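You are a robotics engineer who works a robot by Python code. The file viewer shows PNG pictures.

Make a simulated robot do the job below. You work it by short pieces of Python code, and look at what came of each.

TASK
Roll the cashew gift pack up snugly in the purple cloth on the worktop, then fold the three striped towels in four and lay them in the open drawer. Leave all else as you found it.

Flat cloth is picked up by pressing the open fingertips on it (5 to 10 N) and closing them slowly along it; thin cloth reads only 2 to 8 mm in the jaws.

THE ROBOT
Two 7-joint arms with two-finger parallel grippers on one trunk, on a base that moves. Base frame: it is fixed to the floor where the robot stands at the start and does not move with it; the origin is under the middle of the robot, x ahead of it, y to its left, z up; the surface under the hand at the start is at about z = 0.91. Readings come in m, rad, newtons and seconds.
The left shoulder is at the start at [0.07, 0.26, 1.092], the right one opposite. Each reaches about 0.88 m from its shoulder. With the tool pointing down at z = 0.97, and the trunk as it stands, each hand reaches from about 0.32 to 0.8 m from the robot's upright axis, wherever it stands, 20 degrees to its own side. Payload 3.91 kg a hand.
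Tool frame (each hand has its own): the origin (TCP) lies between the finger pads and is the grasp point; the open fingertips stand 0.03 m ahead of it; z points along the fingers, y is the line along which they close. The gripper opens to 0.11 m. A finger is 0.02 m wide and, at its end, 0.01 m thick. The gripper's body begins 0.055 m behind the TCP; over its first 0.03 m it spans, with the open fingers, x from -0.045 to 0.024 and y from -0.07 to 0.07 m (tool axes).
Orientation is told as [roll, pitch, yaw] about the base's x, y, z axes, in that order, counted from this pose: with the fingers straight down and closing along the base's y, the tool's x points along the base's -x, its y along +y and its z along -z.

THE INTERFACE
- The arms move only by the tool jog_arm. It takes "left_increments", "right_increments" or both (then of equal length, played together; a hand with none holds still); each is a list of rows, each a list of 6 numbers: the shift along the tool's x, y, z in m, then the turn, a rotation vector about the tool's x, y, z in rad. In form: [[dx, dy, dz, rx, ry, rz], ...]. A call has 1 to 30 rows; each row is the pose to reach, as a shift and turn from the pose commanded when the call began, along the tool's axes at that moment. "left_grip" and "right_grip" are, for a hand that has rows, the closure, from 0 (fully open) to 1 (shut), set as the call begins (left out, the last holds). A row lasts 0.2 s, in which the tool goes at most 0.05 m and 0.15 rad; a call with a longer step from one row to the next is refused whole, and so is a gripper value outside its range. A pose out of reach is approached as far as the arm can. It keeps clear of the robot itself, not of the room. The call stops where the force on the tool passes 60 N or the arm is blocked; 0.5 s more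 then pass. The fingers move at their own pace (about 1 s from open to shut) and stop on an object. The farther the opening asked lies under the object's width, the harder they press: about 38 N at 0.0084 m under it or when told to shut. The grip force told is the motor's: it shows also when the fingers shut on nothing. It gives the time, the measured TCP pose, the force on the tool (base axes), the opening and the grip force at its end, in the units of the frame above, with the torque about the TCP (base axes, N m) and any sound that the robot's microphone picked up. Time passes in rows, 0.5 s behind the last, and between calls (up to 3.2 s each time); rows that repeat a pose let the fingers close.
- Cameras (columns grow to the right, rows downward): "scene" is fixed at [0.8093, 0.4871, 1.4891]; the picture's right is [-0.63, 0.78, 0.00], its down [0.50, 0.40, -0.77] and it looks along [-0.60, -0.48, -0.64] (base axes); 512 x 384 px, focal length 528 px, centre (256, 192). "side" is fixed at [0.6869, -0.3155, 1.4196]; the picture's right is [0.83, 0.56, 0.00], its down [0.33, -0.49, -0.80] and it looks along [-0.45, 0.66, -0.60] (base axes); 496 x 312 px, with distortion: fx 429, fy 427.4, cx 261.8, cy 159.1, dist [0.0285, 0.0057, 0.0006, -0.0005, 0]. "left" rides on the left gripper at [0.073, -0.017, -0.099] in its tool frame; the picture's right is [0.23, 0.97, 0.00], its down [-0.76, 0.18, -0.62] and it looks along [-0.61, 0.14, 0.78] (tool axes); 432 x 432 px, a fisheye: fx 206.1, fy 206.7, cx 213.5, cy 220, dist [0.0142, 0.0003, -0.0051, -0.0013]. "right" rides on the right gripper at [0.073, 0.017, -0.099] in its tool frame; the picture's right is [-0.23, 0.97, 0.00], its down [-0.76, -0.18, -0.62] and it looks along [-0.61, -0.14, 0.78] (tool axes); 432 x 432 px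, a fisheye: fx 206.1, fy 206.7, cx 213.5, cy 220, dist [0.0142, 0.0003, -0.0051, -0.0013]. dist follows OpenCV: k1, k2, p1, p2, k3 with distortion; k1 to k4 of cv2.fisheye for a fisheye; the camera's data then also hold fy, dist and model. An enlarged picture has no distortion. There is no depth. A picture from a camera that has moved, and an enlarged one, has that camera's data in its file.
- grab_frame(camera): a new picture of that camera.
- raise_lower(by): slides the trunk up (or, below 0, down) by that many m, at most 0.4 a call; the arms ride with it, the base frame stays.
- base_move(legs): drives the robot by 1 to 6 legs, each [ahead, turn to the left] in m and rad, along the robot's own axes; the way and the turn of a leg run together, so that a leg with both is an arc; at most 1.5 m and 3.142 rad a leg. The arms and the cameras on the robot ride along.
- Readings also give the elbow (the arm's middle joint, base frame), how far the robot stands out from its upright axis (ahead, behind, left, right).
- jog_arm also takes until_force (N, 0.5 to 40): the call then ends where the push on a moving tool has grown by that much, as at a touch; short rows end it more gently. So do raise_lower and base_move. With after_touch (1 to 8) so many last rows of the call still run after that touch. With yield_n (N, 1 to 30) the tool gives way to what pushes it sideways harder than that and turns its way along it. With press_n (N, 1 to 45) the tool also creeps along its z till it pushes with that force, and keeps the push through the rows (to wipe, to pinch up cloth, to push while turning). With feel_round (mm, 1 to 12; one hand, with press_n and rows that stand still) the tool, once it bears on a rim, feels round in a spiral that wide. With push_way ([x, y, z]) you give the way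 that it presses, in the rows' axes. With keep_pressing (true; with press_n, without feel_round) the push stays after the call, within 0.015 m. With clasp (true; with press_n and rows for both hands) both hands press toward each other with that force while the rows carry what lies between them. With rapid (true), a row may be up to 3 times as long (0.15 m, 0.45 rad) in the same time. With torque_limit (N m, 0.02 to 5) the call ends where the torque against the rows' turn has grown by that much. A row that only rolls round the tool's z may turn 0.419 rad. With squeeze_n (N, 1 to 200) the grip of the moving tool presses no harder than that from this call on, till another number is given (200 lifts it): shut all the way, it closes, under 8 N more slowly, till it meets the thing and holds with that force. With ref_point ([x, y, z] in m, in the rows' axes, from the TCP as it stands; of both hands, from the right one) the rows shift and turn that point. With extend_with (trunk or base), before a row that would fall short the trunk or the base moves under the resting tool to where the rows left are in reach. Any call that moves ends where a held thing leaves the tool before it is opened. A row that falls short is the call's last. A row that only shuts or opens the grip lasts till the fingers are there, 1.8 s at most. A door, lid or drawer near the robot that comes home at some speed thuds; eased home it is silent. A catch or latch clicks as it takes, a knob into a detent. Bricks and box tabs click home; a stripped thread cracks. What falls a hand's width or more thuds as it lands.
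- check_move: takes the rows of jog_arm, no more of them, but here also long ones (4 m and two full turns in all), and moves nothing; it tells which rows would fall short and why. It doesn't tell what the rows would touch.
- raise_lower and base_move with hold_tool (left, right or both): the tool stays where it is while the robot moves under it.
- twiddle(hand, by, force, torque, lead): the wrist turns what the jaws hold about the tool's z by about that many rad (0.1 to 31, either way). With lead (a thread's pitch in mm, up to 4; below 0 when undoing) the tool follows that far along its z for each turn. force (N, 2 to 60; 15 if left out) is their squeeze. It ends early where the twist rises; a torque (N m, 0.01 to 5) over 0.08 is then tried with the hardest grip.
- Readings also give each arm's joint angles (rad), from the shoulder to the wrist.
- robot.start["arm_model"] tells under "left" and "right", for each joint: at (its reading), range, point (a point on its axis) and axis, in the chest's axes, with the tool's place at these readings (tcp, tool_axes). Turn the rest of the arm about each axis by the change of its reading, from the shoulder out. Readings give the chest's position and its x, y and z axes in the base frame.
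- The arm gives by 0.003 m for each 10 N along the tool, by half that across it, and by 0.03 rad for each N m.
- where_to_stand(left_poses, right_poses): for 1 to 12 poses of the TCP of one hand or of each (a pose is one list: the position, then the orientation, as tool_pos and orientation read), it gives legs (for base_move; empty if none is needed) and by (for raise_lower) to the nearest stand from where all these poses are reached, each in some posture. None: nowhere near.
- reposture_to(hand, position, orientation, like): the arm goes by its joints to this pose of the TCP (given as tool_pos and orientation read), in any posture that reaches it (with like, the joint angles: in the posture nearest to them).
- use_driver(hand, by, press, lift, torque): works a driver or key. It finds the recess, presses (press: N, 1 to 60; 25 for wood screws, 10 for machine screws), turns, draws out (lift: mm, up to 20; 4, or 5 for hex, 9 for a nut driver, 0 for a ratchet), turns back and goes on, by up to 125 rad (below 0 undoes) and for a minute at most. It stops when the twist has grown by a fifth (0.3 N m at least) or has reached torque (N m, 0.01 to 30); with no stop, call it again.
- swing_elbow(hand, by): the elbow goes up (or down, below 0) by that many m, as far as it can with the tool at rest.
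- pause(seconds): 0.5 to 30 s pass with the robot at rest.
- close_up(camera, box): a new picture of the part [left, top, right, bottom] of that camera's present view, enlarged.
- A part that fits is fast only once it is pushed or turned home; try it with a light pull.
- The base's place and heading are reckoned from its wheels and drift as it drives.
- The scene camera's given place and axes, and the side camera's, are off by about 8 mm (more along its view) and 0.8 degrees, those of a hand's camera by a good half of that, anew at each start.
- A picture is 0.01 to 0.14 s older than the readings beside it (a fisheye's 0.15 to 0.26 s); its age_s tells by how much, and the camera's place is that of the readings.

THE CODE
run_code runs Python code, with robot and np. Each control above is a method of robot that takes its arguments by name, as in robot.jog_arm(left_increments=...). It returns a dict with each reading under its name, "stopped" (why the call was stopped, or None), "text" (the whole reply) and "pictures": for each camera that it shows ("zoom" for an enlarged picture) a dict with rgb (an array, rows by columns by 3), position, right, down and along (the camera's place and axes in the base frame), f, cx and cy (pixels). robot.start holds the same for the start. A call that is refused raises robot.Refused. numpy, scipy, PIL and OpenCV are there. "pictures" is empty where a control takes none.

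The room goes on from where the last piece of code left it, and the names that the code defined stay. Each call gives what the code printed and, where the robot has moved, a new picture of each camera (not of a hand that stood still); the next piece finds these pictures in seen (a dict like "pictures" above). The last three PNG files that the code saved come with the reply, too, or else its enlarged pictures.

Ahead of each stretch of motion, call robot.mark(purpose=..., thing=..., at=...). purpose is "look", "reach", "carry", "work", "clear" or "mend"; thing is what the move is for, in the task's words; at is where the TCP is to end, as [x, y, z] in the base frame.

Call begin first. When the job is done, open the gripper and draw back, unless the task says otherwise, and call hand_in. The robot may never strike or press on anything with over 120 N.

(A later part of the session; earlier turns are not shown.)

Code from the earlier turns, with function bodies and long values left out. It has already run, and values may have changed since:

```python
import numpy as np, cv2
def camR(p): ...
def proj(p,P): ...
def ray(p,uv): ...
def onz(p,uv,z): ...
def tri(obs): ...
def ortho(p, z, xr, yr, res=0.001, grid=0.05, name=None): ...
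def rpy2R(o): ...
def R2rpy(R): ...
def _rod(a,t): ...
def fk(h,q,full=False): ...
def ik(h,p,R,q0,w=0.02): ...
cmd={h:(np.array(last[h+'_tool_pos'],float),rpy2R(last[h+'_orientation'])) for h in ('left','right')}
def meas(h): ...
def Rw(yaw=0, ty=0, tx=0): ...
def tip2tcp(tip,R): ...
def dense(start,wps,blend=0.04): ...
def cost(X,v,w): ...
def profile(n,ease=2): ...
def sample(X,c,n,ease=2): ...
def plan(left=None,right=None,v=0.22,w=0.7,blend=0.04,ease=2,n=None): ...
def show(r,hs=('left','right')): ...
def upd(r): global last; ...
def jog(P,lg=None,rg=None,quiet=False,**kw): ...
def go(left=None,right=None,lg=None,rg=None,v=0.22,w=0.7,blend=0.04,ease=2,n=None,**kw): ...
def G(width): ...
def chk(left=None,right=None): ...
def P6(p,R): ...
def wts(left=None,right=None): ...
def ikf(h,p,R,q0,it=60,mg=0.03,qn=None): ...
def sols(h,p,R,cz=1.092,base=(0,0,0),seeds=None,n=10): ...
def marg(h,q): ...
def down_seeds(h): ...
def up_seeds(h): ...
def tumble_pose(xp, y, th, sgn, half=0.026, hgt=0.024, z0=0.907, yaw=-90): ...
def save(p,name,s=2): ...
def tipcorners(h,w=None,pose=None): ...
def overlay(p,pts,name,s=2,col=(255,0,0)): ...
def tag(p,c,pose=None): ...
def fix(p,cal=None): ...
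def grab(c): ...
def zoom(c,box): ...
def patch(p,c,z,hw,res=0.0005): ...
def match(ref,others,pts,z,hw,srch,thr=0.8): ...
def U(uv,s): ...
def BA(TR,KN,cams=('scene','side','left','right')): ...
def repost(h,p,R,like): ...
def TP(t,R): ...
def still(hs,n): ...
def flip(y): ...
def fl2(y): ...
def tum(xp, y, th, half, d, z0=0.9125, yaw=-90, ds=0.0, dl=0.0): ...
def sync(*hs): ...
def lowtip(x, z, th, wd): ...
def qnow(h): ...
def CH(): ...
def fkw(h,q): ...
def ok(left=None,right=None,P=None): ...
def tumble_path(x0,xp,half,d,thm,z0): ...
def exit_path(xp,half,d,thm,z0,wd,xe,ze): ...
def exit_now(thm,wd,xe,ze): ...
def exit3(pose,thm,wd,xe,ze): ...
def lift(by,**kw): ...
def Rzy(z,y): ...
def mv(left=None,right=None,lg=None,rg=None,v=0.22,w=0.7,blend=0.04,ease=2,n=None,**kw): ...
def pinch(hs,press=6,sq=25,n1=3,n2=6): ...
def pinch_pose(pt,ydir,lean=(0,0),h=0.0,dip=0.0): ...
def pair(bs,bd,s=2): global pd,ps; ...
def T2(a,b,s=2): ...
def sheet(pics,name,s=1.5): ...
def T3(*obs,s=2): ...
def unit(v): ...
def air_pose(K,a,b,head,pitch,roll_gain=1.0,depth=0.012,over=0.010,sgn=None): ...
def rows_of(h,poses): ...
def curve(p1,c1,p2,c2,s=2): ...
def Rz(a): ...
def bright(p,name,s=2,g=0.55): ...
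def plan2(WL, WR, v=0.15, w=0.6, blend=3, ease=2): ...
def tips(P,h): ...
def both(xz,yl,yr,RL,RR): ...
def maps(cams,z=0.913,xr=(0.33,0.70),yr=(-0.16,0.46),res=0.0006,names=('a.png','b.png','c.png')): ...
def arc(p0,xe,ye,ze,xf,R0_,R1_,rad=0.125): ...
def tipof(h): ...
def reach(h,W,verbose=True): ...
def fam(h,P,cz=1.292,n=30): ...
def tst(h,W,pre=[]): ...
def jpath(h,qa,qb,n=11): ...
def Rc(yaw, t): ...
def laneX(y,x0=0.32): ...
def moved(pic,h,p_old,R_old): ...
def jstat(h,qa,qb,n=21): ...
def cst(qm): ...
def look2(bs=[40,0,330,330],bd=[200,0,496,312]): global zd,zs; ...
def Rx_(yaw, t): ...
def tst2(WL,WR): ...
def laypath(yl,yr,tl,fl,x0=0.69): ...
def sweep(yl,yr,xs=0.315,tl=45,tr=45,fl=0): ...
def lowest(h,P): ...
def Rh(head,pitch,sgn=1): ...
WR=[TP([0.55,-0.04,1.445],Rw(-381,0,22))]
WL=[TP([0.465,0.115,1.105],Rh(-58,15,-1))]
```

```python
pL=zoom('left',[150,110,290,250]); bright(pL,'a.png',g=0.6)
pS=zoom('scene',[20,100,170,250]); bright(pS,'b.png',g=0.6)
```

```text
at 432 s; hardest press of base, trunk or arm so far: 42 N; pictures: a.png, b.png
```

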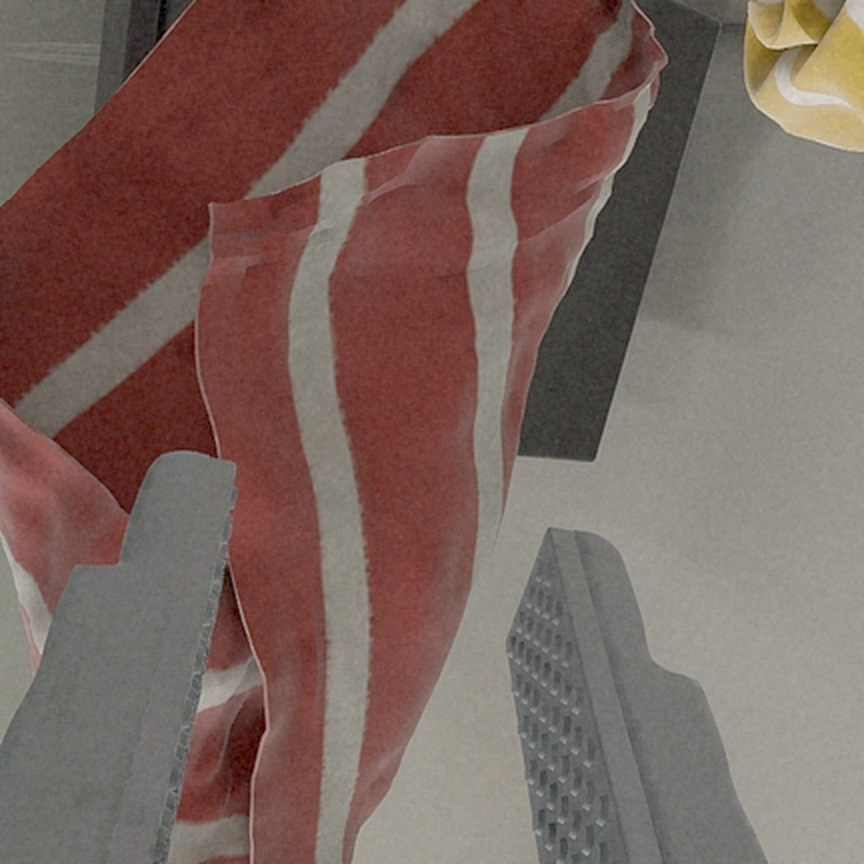

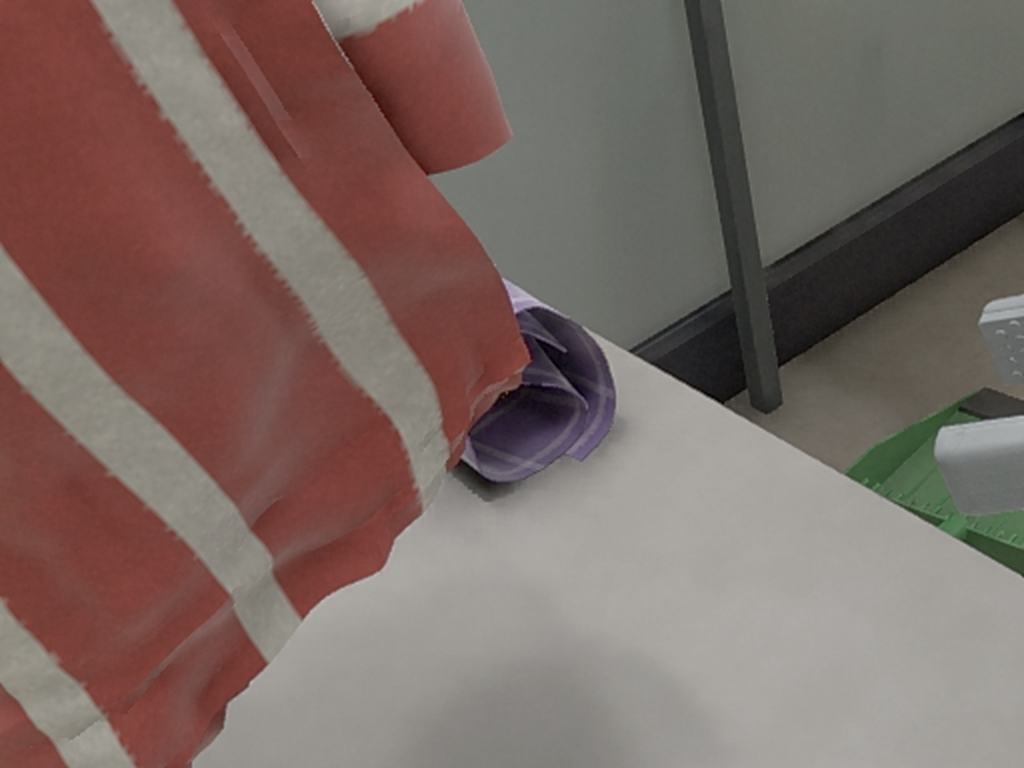

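```python
K=T3((pL,(211,203)),(pS,(521,383)))
T3((pL,(212,255)),(pS,(529,360)))
E1=curve(pL,[(212,255),(198,320),(205,400),(222,480),(240,590),(265,680)],pS,[(529,360),(515,315),(495,265),(465,220),(428,175),(385,115),(342,45),(315,0)])
S1=curve(pL,[(318,200),(290,330),(305,450),(322,580)],pS,[(447,465),(443,425),(425,370),(385,310),(345,250),(295,185),(240,95),(180,0)])
S2=curve(pL,[(363,190),(330,300),(350,440),(370,580)],pS,[(420,508),(405,450),(385,415),(335,355),(290,290),(230,210),(165,110),(92,0)])
pL=zoom('left',[150,110,290,250]); bright(pL,'a.png',g=0.6)
pS=zoom('scene',[20,100,170,250]); bright(pS,'b.png',g=0.6)
```

```text
[ 0.5013 -0.0152  1.0708] [0.0007 0.0007]
[ 0.5007 -0.0098  1.0809] [0.0009 0.0009]
(212, 255) [527. 353.] [ 0.5006 -0.0108  1.0816] 0.0001
(198, 320) [510. 303.] [ 0.5006 -0.0133  1.0963] 0.0
(205, 400) [488. 255.] [ 0.5045 -0.0118  1.1139] 0.0001
(222, 480) [455. 208.] [ 0.5113 -0.0099  1.1325] 0.0001
(240, 590) [389. 121.] [ 0.5221 -0.011   1.1622] 0.0001
(265, 680) [348.  55.] [ 0.5312 -0.0053  1.1864] 0.0001
(318, 200) [445. 447.] [ 0.5275 -0.0144  1.0658] 0.0001
(290, 330) [411. 349.] [ 0.528  -0.0175  1.096 ] 0.0002
(305, 450) [361. 273.] [ 0.537  -0.0151  1.1251] 0.0
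(322, 580) [288. 174.] [ 0.5489 -0.0129  1.1605] 0.0
(363, 190) [414. 483.] [ 0.539  -0.0137  1.0615] 0.0
(330, 300) [367. 394.] [ 0.5405 -0.0212  1.0878] 0.0002
(350, 440) [303. 308.] [ 0.5524 -0.0178  1.1223] 0.0001
(370, 580) [227. 205.] [ 0.5653 -0.0126  1.1607] 0.0001
at 432 s; hardest press of base, trunk or arm so far: 42 N; pictures: a.png, b.png
```

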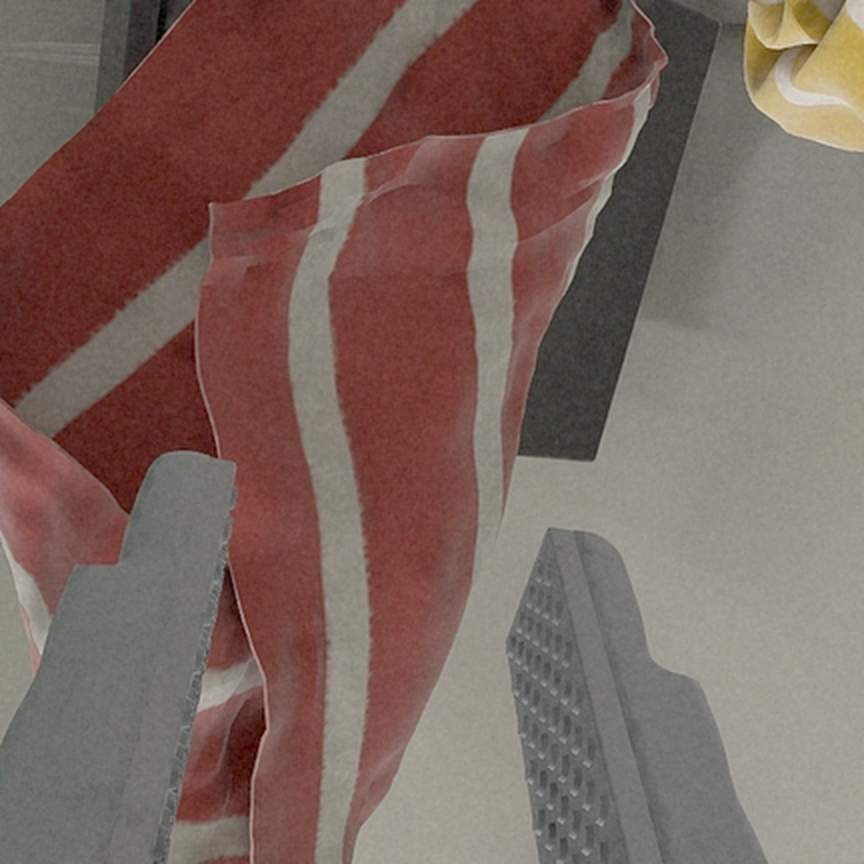

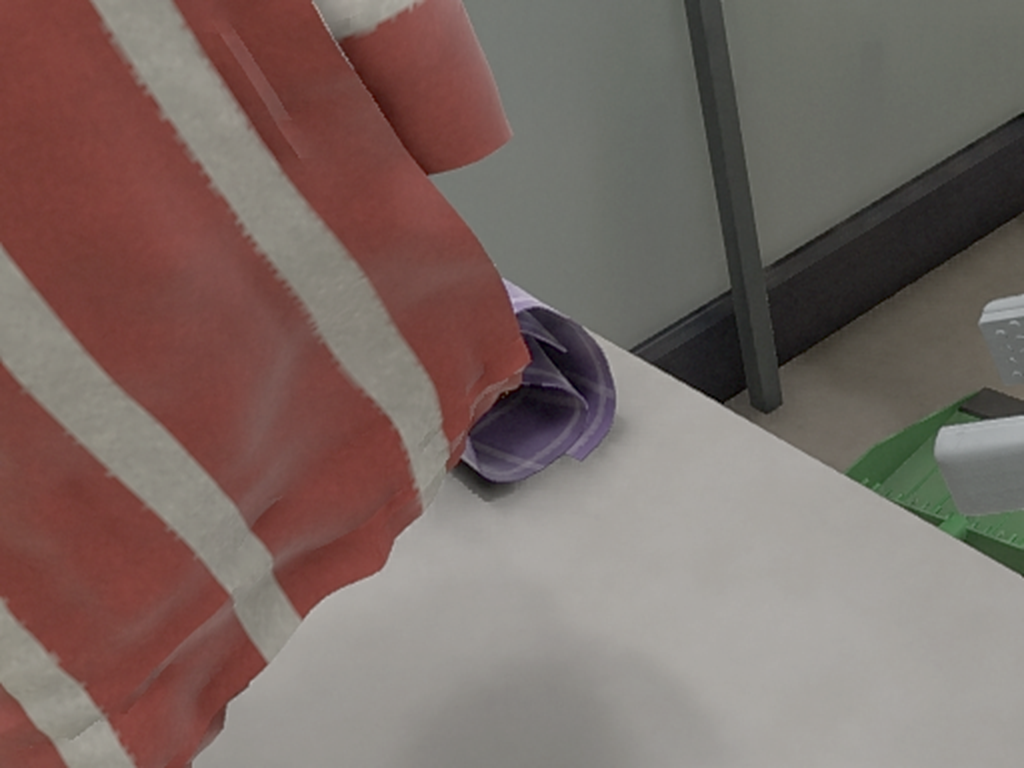

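```python
tip=np.array([0.527,-0.017,1.078])
for head in (-38,-42,-45,-48):
    R=Rh(head,12,-1); W=[TP(tip-0.07*R[:,2],R),TP(tip,R)]
    t=tst('left',W); print(head,t)
    if t=='OK': break
robot.mark(purpose='reach',thing='red towel, second corner',at=list(W[-1][0]))
r=mv(left=W,lg=G(0.05),v=0.1,w=0.4,blend=0.02)
pL=zoom('left',[150,130,290,270]); bright(pL,'a.png',g=0.6)
pS=zoom('scene',[20,100,170,250]); bright(pS,'b.png',g=0.6)
```

```text
-38 OK
left [0.5044 0.001  1.0843] [ -0.4 -78.1 -37.9] F [0.6, 0.8, 2.6] w 0.0496 g 0.0 q [0.986, 0.501, -1.665, 2.229, 0.628, -0.965, 0.71]
t 434.8 stopped None
at 435 s; hardest press of base, trunk or arm so far: 42 N; pictures: scene, left, side, a.png, b.png
```

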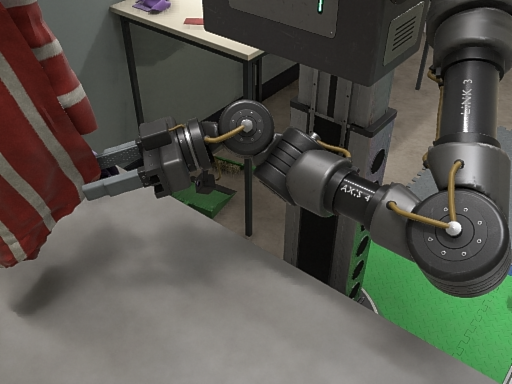

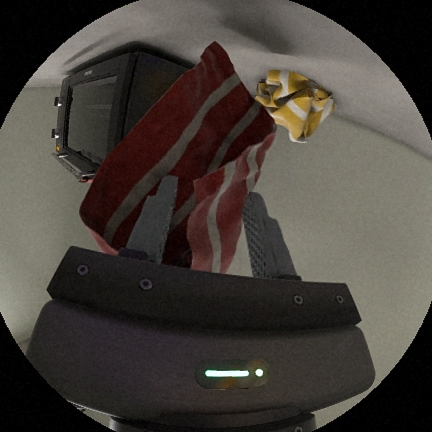

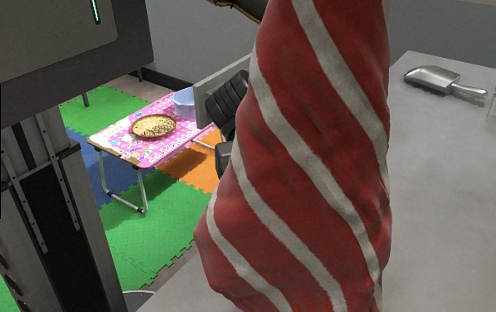

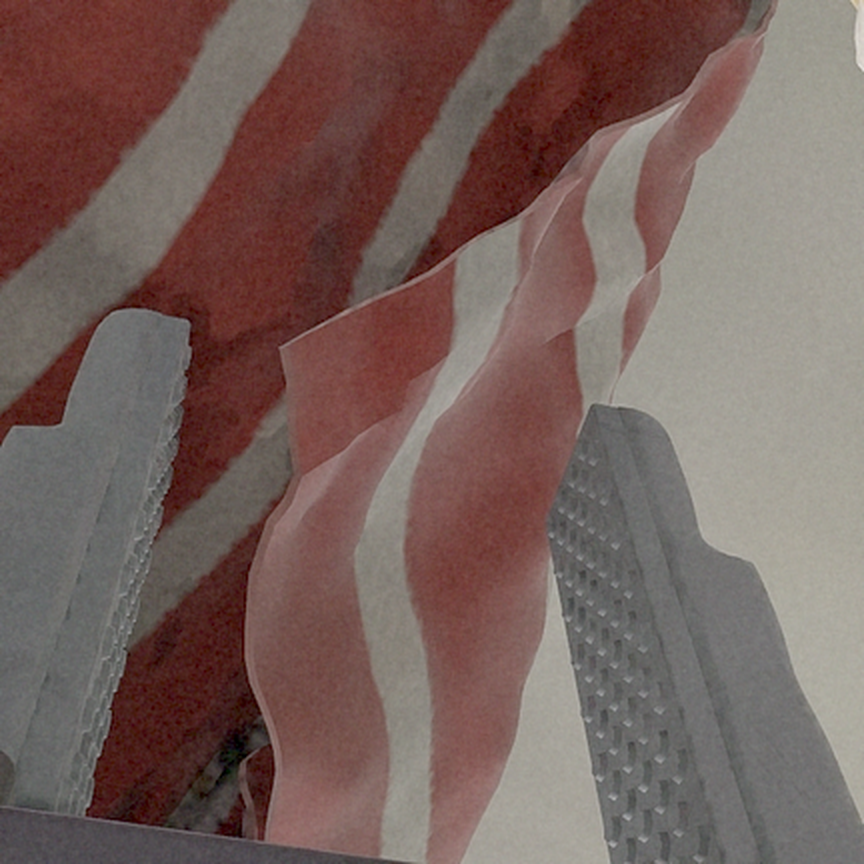

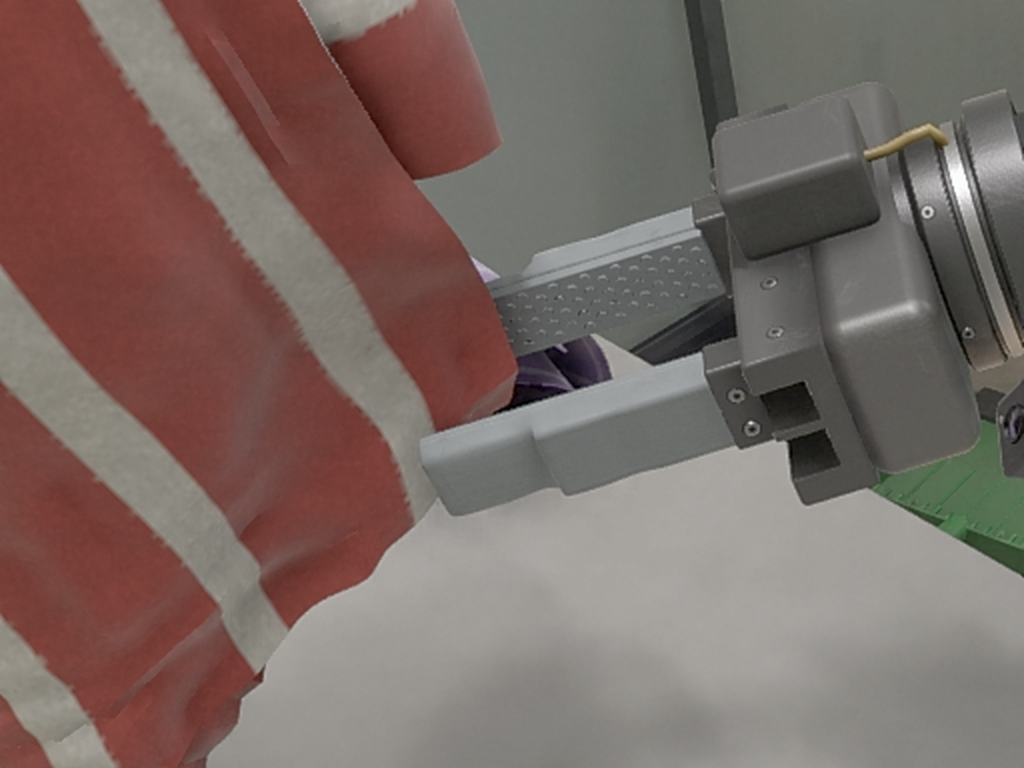

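```python
r=jog(still(['left'],4),lg=1.0,squeeze_n=30)
WL=[TP([0.50,0.07,1.10],Rh(-60,15,-1)),TP([0.48,0.20,1.19],Rh(-85,32,-1)),TP([0.47,0.29,1.29],Rw(-90,0,-35))]
WR=[TP([0.53,-0.04,1.43],Rw(-350,0,22)),TP([0.50,-0.05,1.38],Rw(-305,0,22)),TP([0.47,-0.07,1.31],Rw(-270,0,20))]
P=plan2(WL,WR,v=0.15,w=0.6); print(ok(P=P),len(P['left']))
print([round(float(np.linalg.norm((a[0]+0.03*a[1][:,2])-(b[0]+0.03*b[1][:,2]))),3) for a,b in zip(P['left'],P['right'])])
```

```text
left [0.5046 0.0005 1.085 ] [ -0.7 -78.  -37.2] F [0.6, 0.6, 2.0] w 0.0019 g 38.3 q [0.981, 0.496, -1.658, 2.229, 0.639, -0.976, 0.696]
t 437.3 stopped None
True 19
[0.366, 0.362, 0.357, 0.353, 0.35, 0.344, 0.334, 0.325, 0.318, 0.313, 0.312, 0.312, 0.313, 0.315, 0.32, 0.33, 0.343, 0.354, 0.361]
at 437 s; hardest press of base, trunk or arm so far: 42 N; pictures: scene, left, side
```

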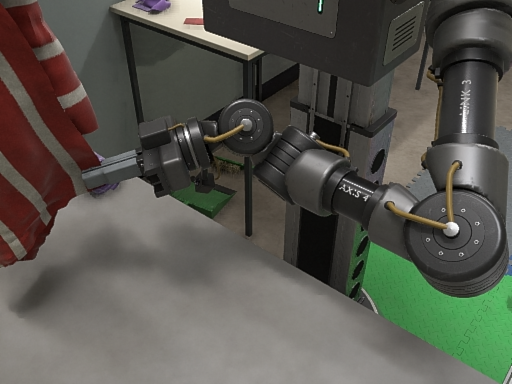

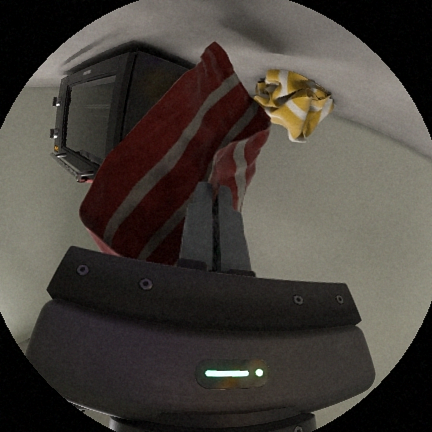

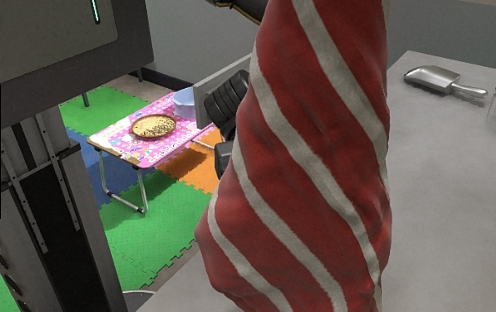

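```python
for tl in (10,15,20,25,30):
    WL=[TP([0.50,0.08,1.10],Rh(-60,15,-1)),TP([0.48,0.21,1.18],Rh(-85,36,-1)),TP([0.46,0.305,1.28],Rw(-90,0,-tl))]
    WR=[TP([0.53,-0.04,1.43],Rw(-350,0,22)),TP([0.50,-0.055,1.37],Rw(-305,0,20)),TP([0.46,-0.08,1.28],Rw(-270,0,10))]
    P=plan2(WL,WR,v=0.15,w=0.6)
    if ok(P=P): break
print(tl,len(P['left']))
robot.mark(purpose='work',thing='red towel',at=list(WL[-1][0]))
r=jog(P)
look2([0,0,512,384],[150,0,496,312])
```

```text
10 20
left [0.4606 0.3094 1.3109] [  0.   -9.9 -90.1] F [0.4, -0.1, 0.5] w 0.0019 g 38.1 q [2.604, 0.702, -2.215, 1.843, -1.307, 0.827, 1.049]
right [ 0.4603 -0.0848  1.3097] [  0.3 -10.   90.2] F [0.0, -0.2, -0.3] w 0.0019 g 37.6 q [2.532, 0.276, -2.077, 1.824, -0.881, 0.84, 1.682]
t 441.9 stopped None
at 442 s; hardest press of base, trunk or arm so far: 42 N; pictures: scene, right, left, side, a.png, b.png
```

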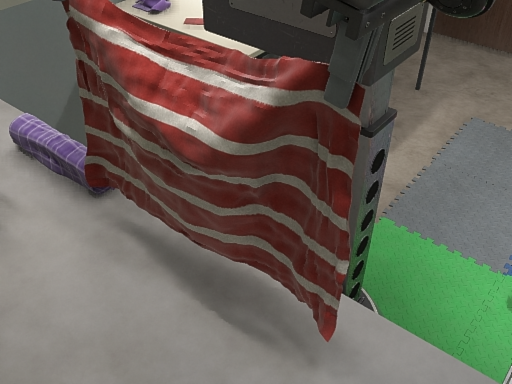

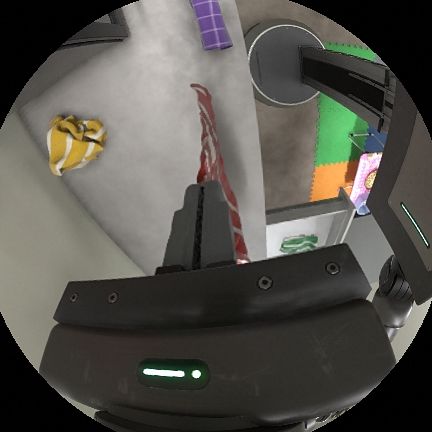

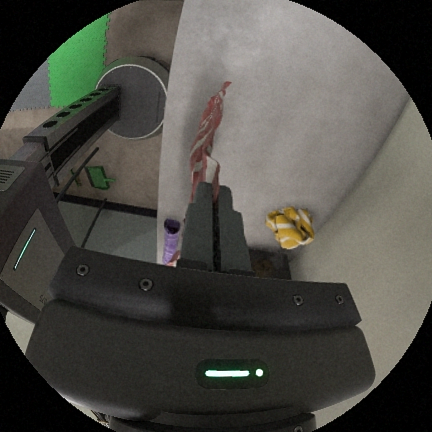

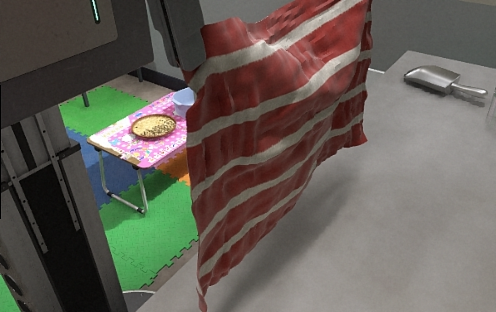

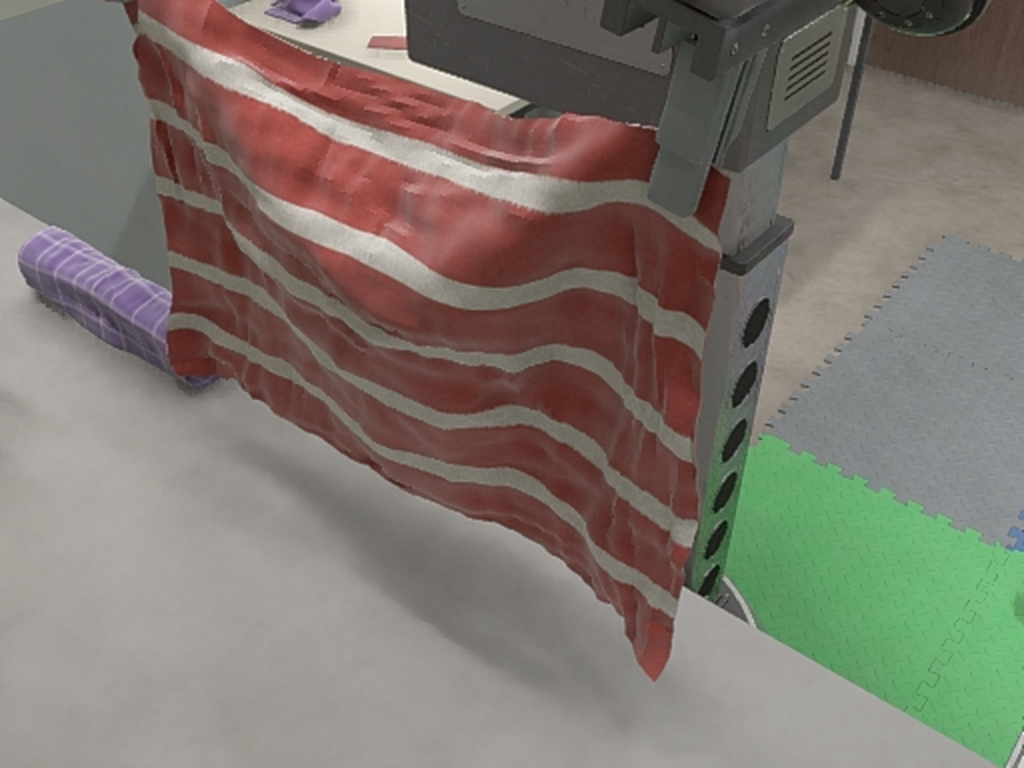

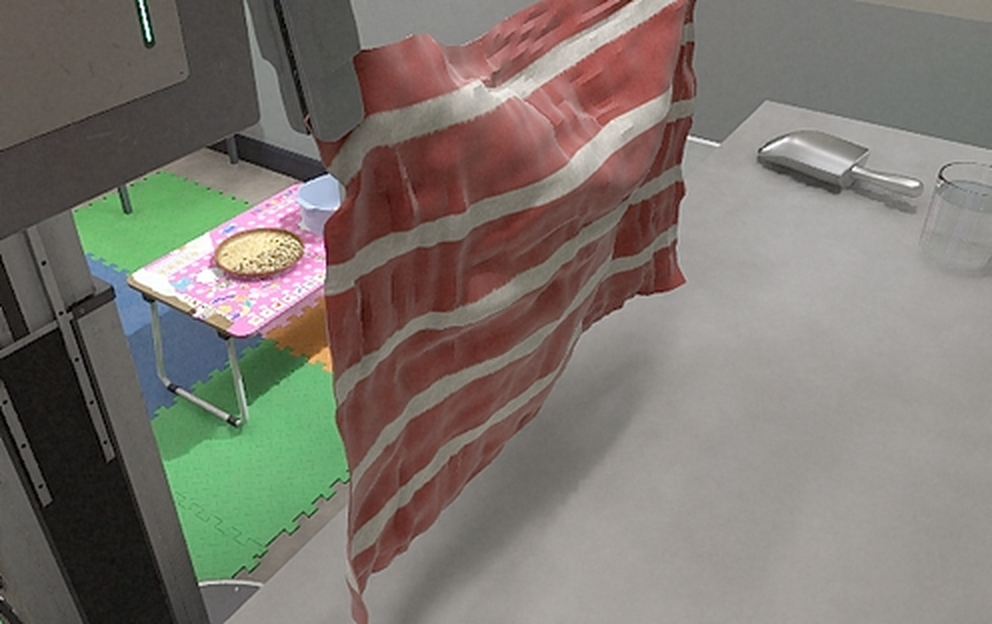

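```python
pS=zoom('scene',[0,0,512,384]); pD=zoom('side',[150,0,496,312])
save(pS,'a.png',2); save(pD,'b.png',2)
print(T3((pS,(655,681)),(pD,(685,287))))
def onx(p,uv,x):
    a=onz(p,uv,0.9); c=np.array(p['position']); return c+(a-c)*(x-c[0])/(a[0]-c[0])
for uv in [(655,681),(175,378),(400,480),(728,172),(656,128),(690,215),(130,15)]: print(uv,onx(pS,U(uv,2),0.46))
for uv in [(355,52),(318,140),(362,620)]: print(uv,onx(pD,U(uv,2),0.46))
print(tipof('left'),tipof('right'))
```

```text
[0.4782 0.3333 0.983 ] [0.0014 0.0014]
[0.4782 0.3333 0.983 ]
(655, 681) [0.46   0.3253 0.9569]
(175, 378) [ 0.46   -0.1363  0.9568]
(400, 480) [0.46   0.1181 0.9988]
(728, 172) [0.46   0.3238 1.2999]
(656, 128) [0.46   0.2891 1.3082]
(690, 215) [0.46   0.3094 1.2749]
(130, 15) [ 0.46   -0.0785  1.2682]
(355, 52) [ 0.46   -0.0627  1.3036]
(318, 140) [ 0.46   -0.0874  1.2762]
(362, 620) [ 0.46   -0.093   0.9739]
[0.46  0.305 1.28 ] [ 0.46 -0.08  1.28]
at 444 s; hardest press of base, trunk or arm so far: 42 N; pictures: a.png, b.png
```

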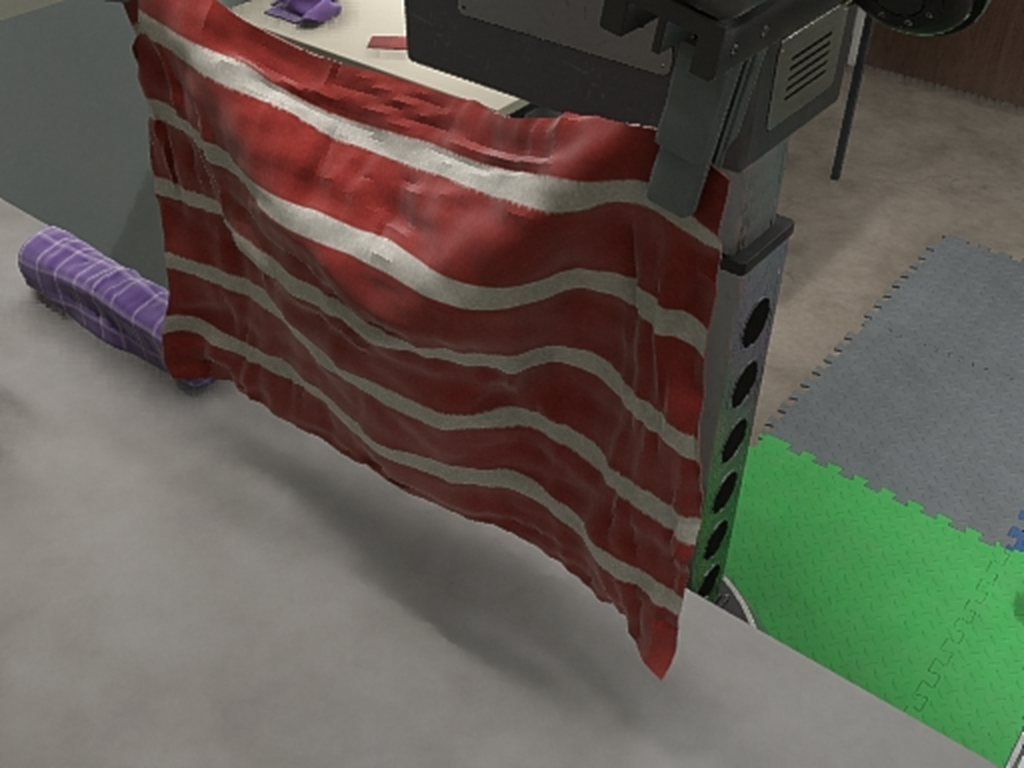

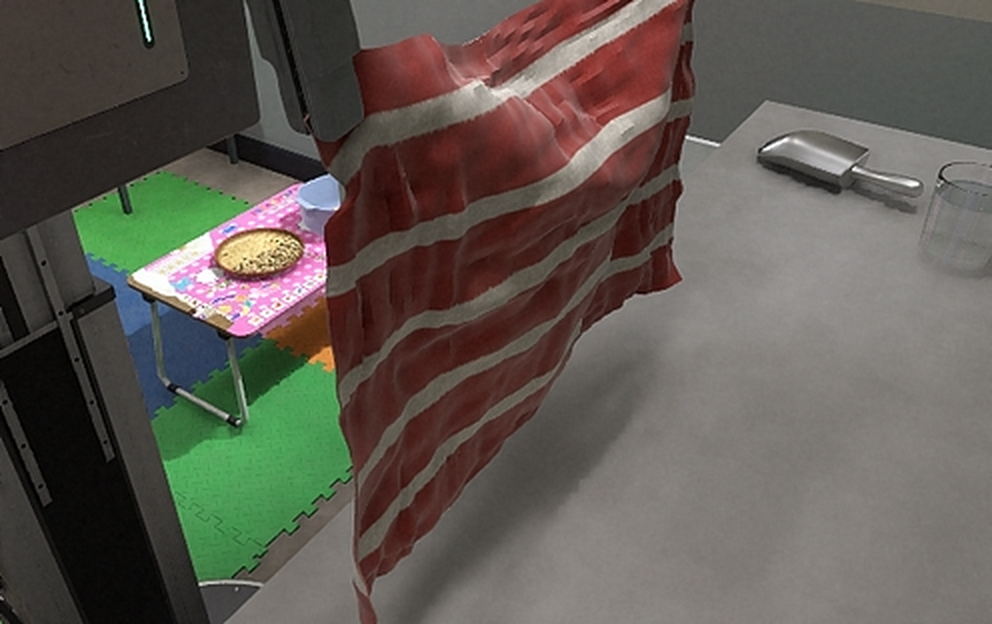

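```python
yl,yr=0.332,-0.073
def pair(x,z,lean=0,t=0,yl_=None,yr_=None):
    return TP([x,yl_ or yl,z],Rw(-90,-lean,-t)),TP([x,yr_ or yr,z],Rw(-270,-lean,t))
pts=[(0.312,1.255,0,4),(0.308,1.15,0,2),(0.42,1.135,0,2),(0.50,1.10,5,2),(0.58,1.065,8,2),(0.665,1.04,12,2)]
WL=[pair(*p)[0] for p in pts]; WR=[pair(*p)[1] for p in pts]
P=plan2(WL,WR,v=0.14,w=0.6,blend=2); print(len(P['left']),ok(P=P))
```

```text
left hand would fall short: row 9, 10, 11 (row 9: joint 1, 4 at its end (1 is at the shoulder); short by 0.014 m and 0.0 rad; another posture of the arm reaches the last pose; with extend_with the robot looks for a place from which the rows are in reach)
25 False
at 444 s; hardest press of base, trunk or arm so far: 42 N; pictures: scene, side
```

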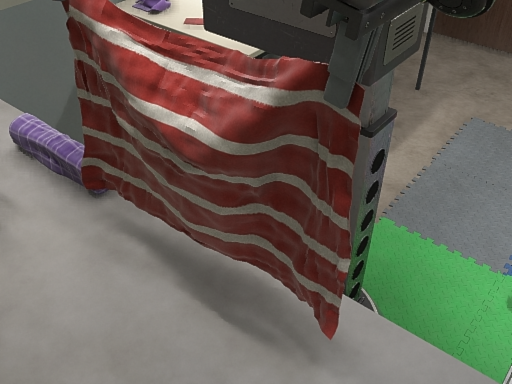

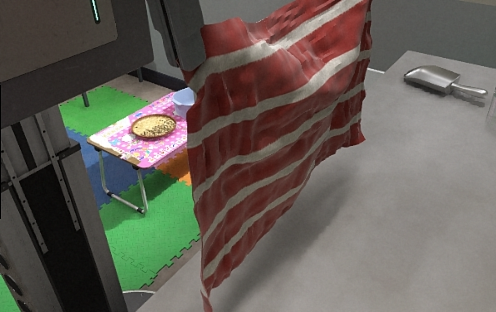

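```python
for lb in (8,12,16,20):
    pts=[(0.308,1.255,-lb*0.7,6),(0.303,1.15,-lb,4),(0.42,1.135,-lb,3),(0.50,1.10,-lb*0.7,2),(0.58,1.065,-5,2),(0.665,1.04,0,2)]
    WL=[pair(*p)[0] for p in pts]; WR=[pair(*p)[1] for p in pts]
    P=plan2(WL,WR,v=0.14,w=0.6,blend=2)
    if ok(P=P): break
else: raise RuntimeError
print(lb,len(P['left']))
robot.mark(purpose='work',thing='red towel, laid flat over the front edge',at=list(WL[-1][0]))
r=jog(P)
look2([0,60,512,384],[150,0,496,312])
```

```text
8 25
left [0.6656 0.3318 1.0704] [ -0.1  -1.8 -90. ] F [0.0, -0.1, 0.6] w 0.0019 g 37.7 q [1.862, 0.363, -2.276, 0.965, -1.196, 0.586, 0.616]
right [ 0.6646 -0.0735  1.0698] [ 0.2 -2.1 90. ] F [0.0, -0.1, 0.0] w 0.0019 g 38.1 q [1.841, -0.133, -2.321, 0.82, -1.093, 0.742, 1.04]
t 449.6 stopped None
at 450 s; hardest press of base, trunk or arm so far: 42 N; pictures: scene, right, left, side, a.png, b.png
```

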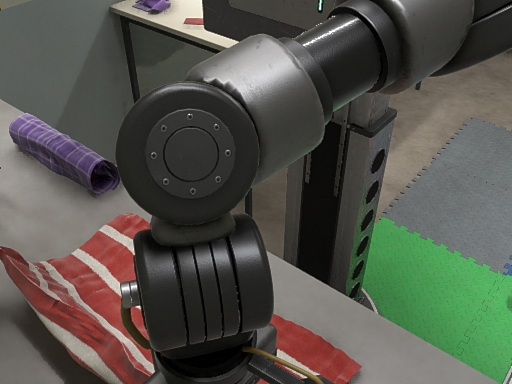

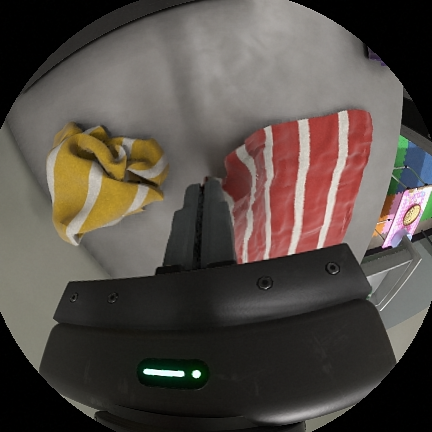

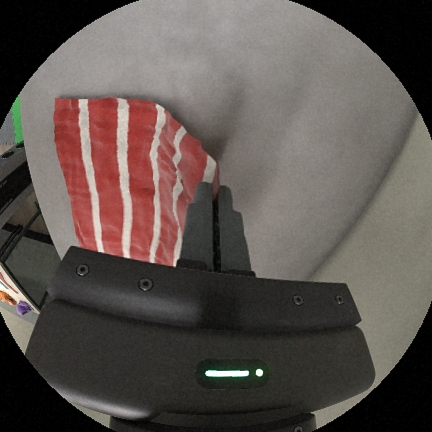

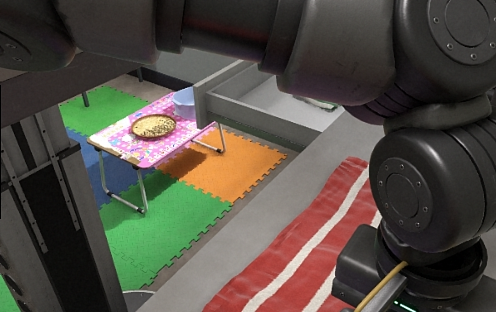

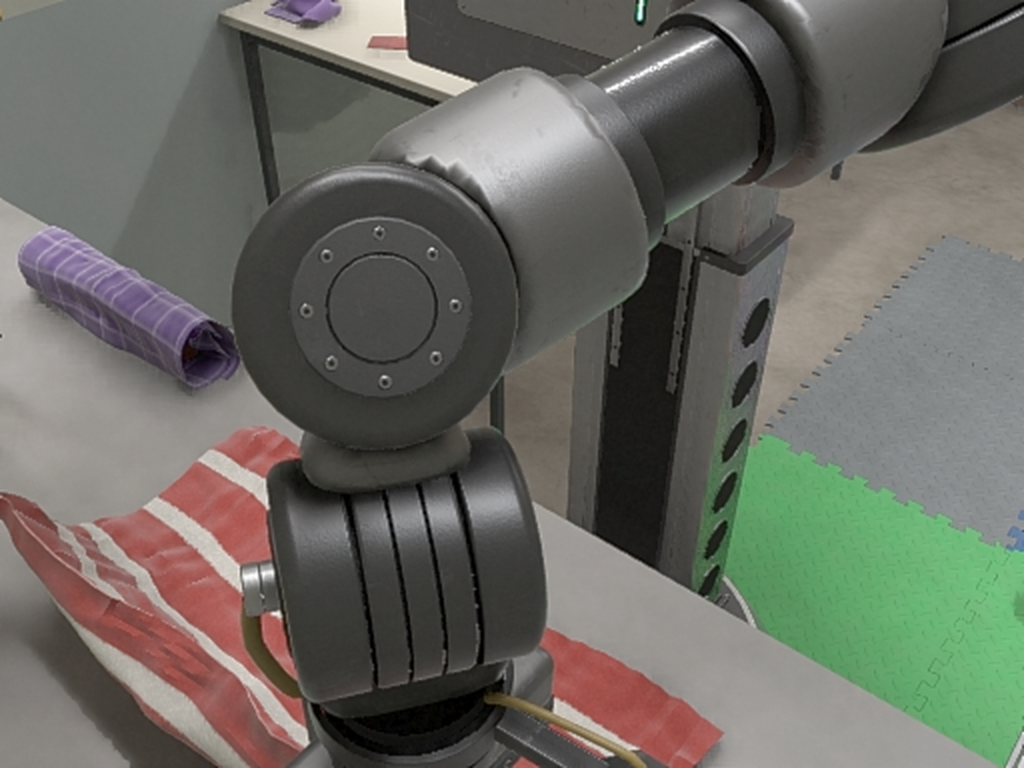

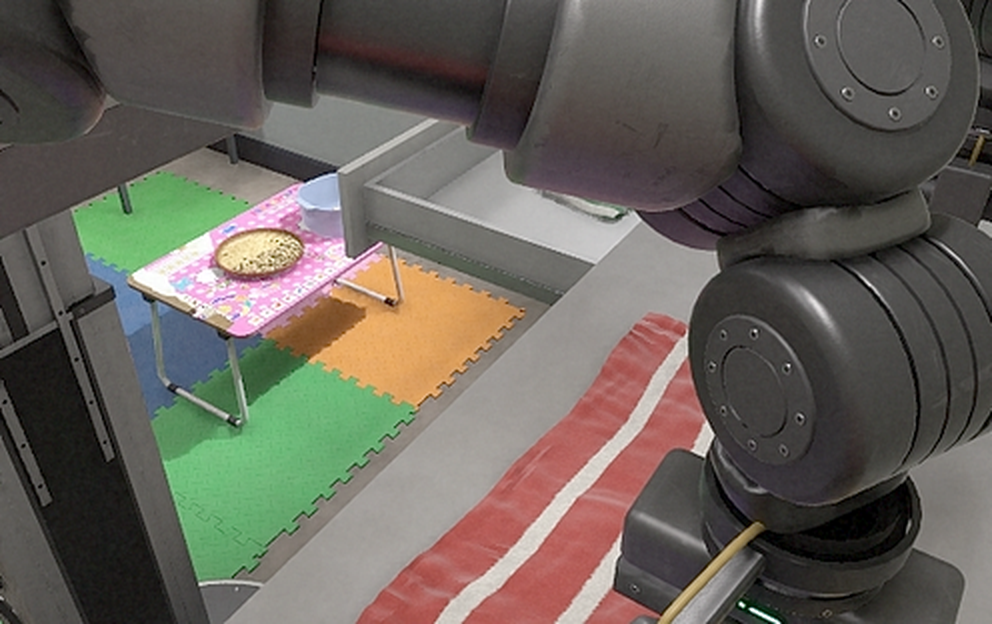

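```python
maps(['left','right','side'],z=0.913,xr=(0.33,0.72),yr=(-0.16,0.42),res=0.0006)
```

```text
at 450 s; hardest press of base, trunk or arm so far: 42 N; pictures: a.png, b.png, c.png
```

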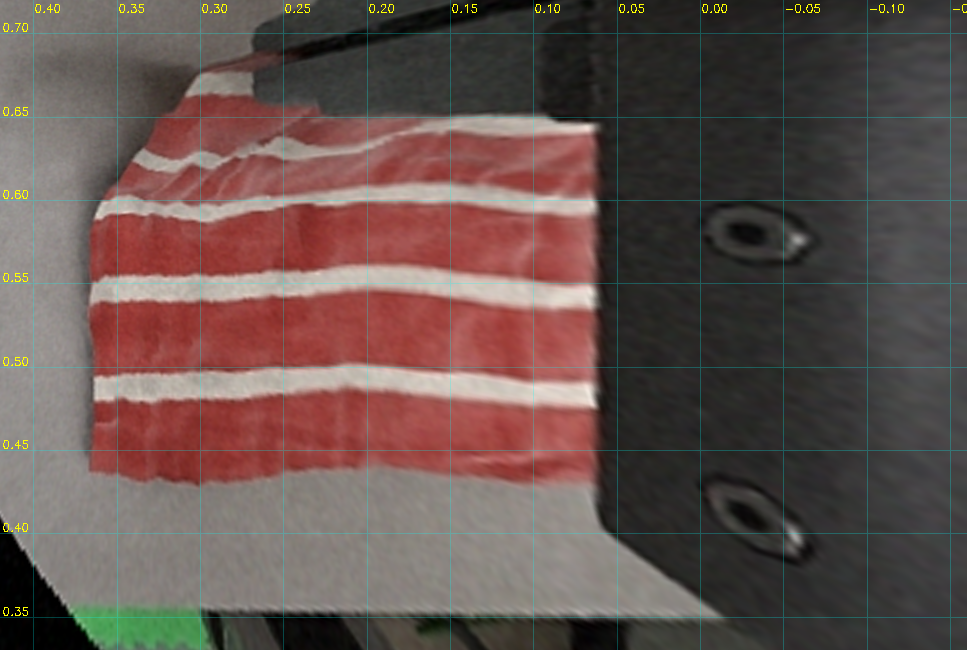

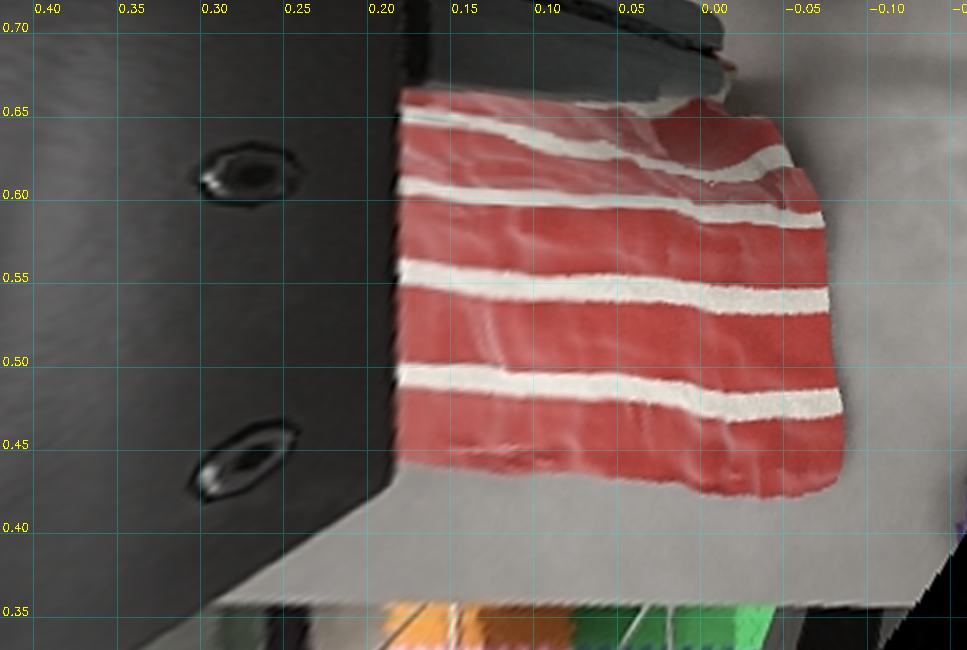

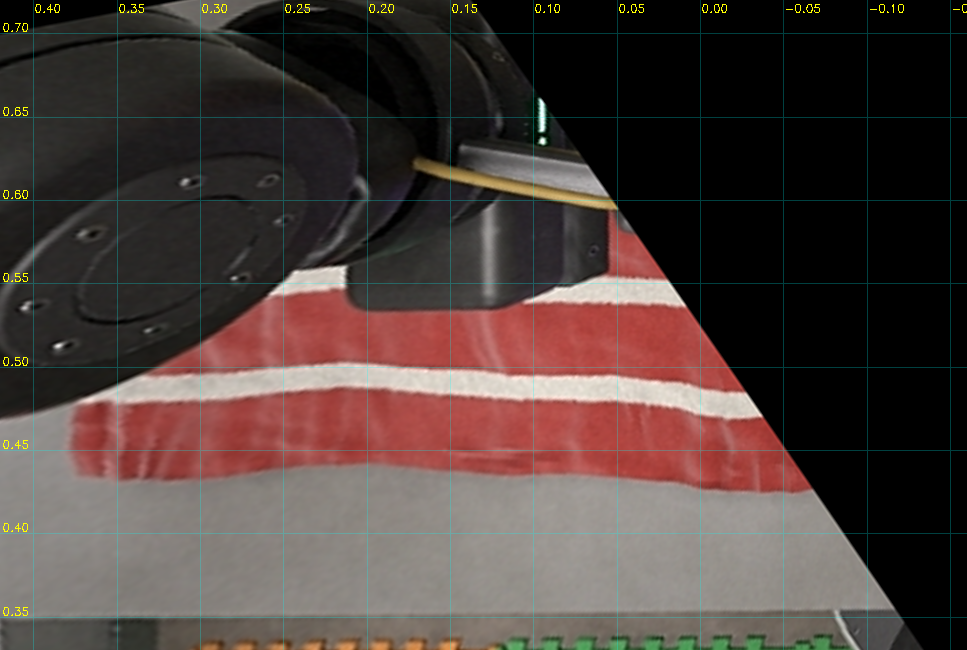

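```python
pts=[(0.605,1.043,8),(0.55,1.027,16),(0.508,0.997,24),(0.477,0.957,30),(0.466,0.931,32)]
WL=[];WR=[]
for i,(x,z,l) in enumerate(pts):
    f=min(1,(i+1)/3)
    WL.append(TP([x,0.332+0.010*f,z],Rw(-90,-l,-2))); WR.append(TP([x-0.010*f,-0.073+0.005*f,z],Rw(-270,-l,2)))
P=plan2(WL,WR,v=0.11,w=0.5,blend=2); assert ok(P=P)
print(lowest('left',P),lowest('right',P))
robot.mark(purpose='work',thing='red towel, first fold',at=list(WL[-1][0]))
r=jog(P)
look2([0,100,512,384],[150,100,496,312])
```

```text
Traceback (most recent call last):
  File "code207", line 7, in <module>
    print(lowest('left',P),lowest('right',P))
          ~~~~~~^^^^^^^^^^
  File "code164", line 4, in lowest
    X=P[0]+np.array(pts)@P[1].T; return X[X[:,2].argmin()].round(3)
      ~^^^
KeyError: 0
at 450 s; hardest press of base, trunk or arm so far: 42 N; pictures: scene, side
```

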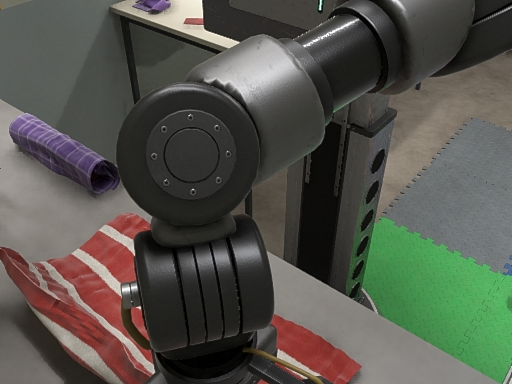

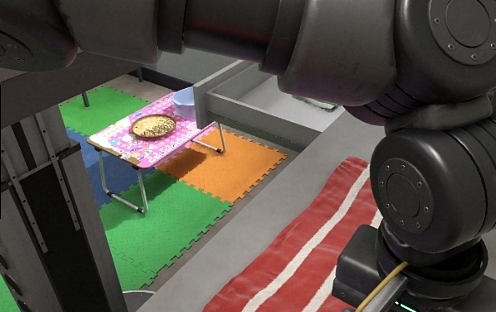

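```python
print(lowest('left',WL[-1]),lowest('right',WR[-1]))
robot.mark(purpose='work',thing='red towel, first fold',at=list(WL[-1][0]))
r=jog(P)
maps(['left','right','scene'],z=0.917,xr=(0.33,0.72),yr=(-0.16,0.42),res=0.0006)
```

```text
[0.362 0.367 0.965] [ 0.352 -0.093  0.965]
left [0.4508 0.3432 0.957 ] [ 31.8  -2.  -90.1] F [0.4, 0.4, 0.1] w 0.0019 g 38.3 q [1.609, 1.063, -2.115, 2.304, -0.824, -0.798, 0.991]
right [ 0.4392 -0.0686  0.9568] [-31.8  -1.9  90.2] F [-0.1, -0.1, 0.1] w 0.0019 g 38.2 q [1.731, -0.11, -2.225, 2.187, -1.272, -0.686, 2.334]
t 453.6 stopped None
at 454 s; hardest press of base, trunk or arm so far: 42 N; pictures: scene, right, left, side, a.png, b.png, c.png
```

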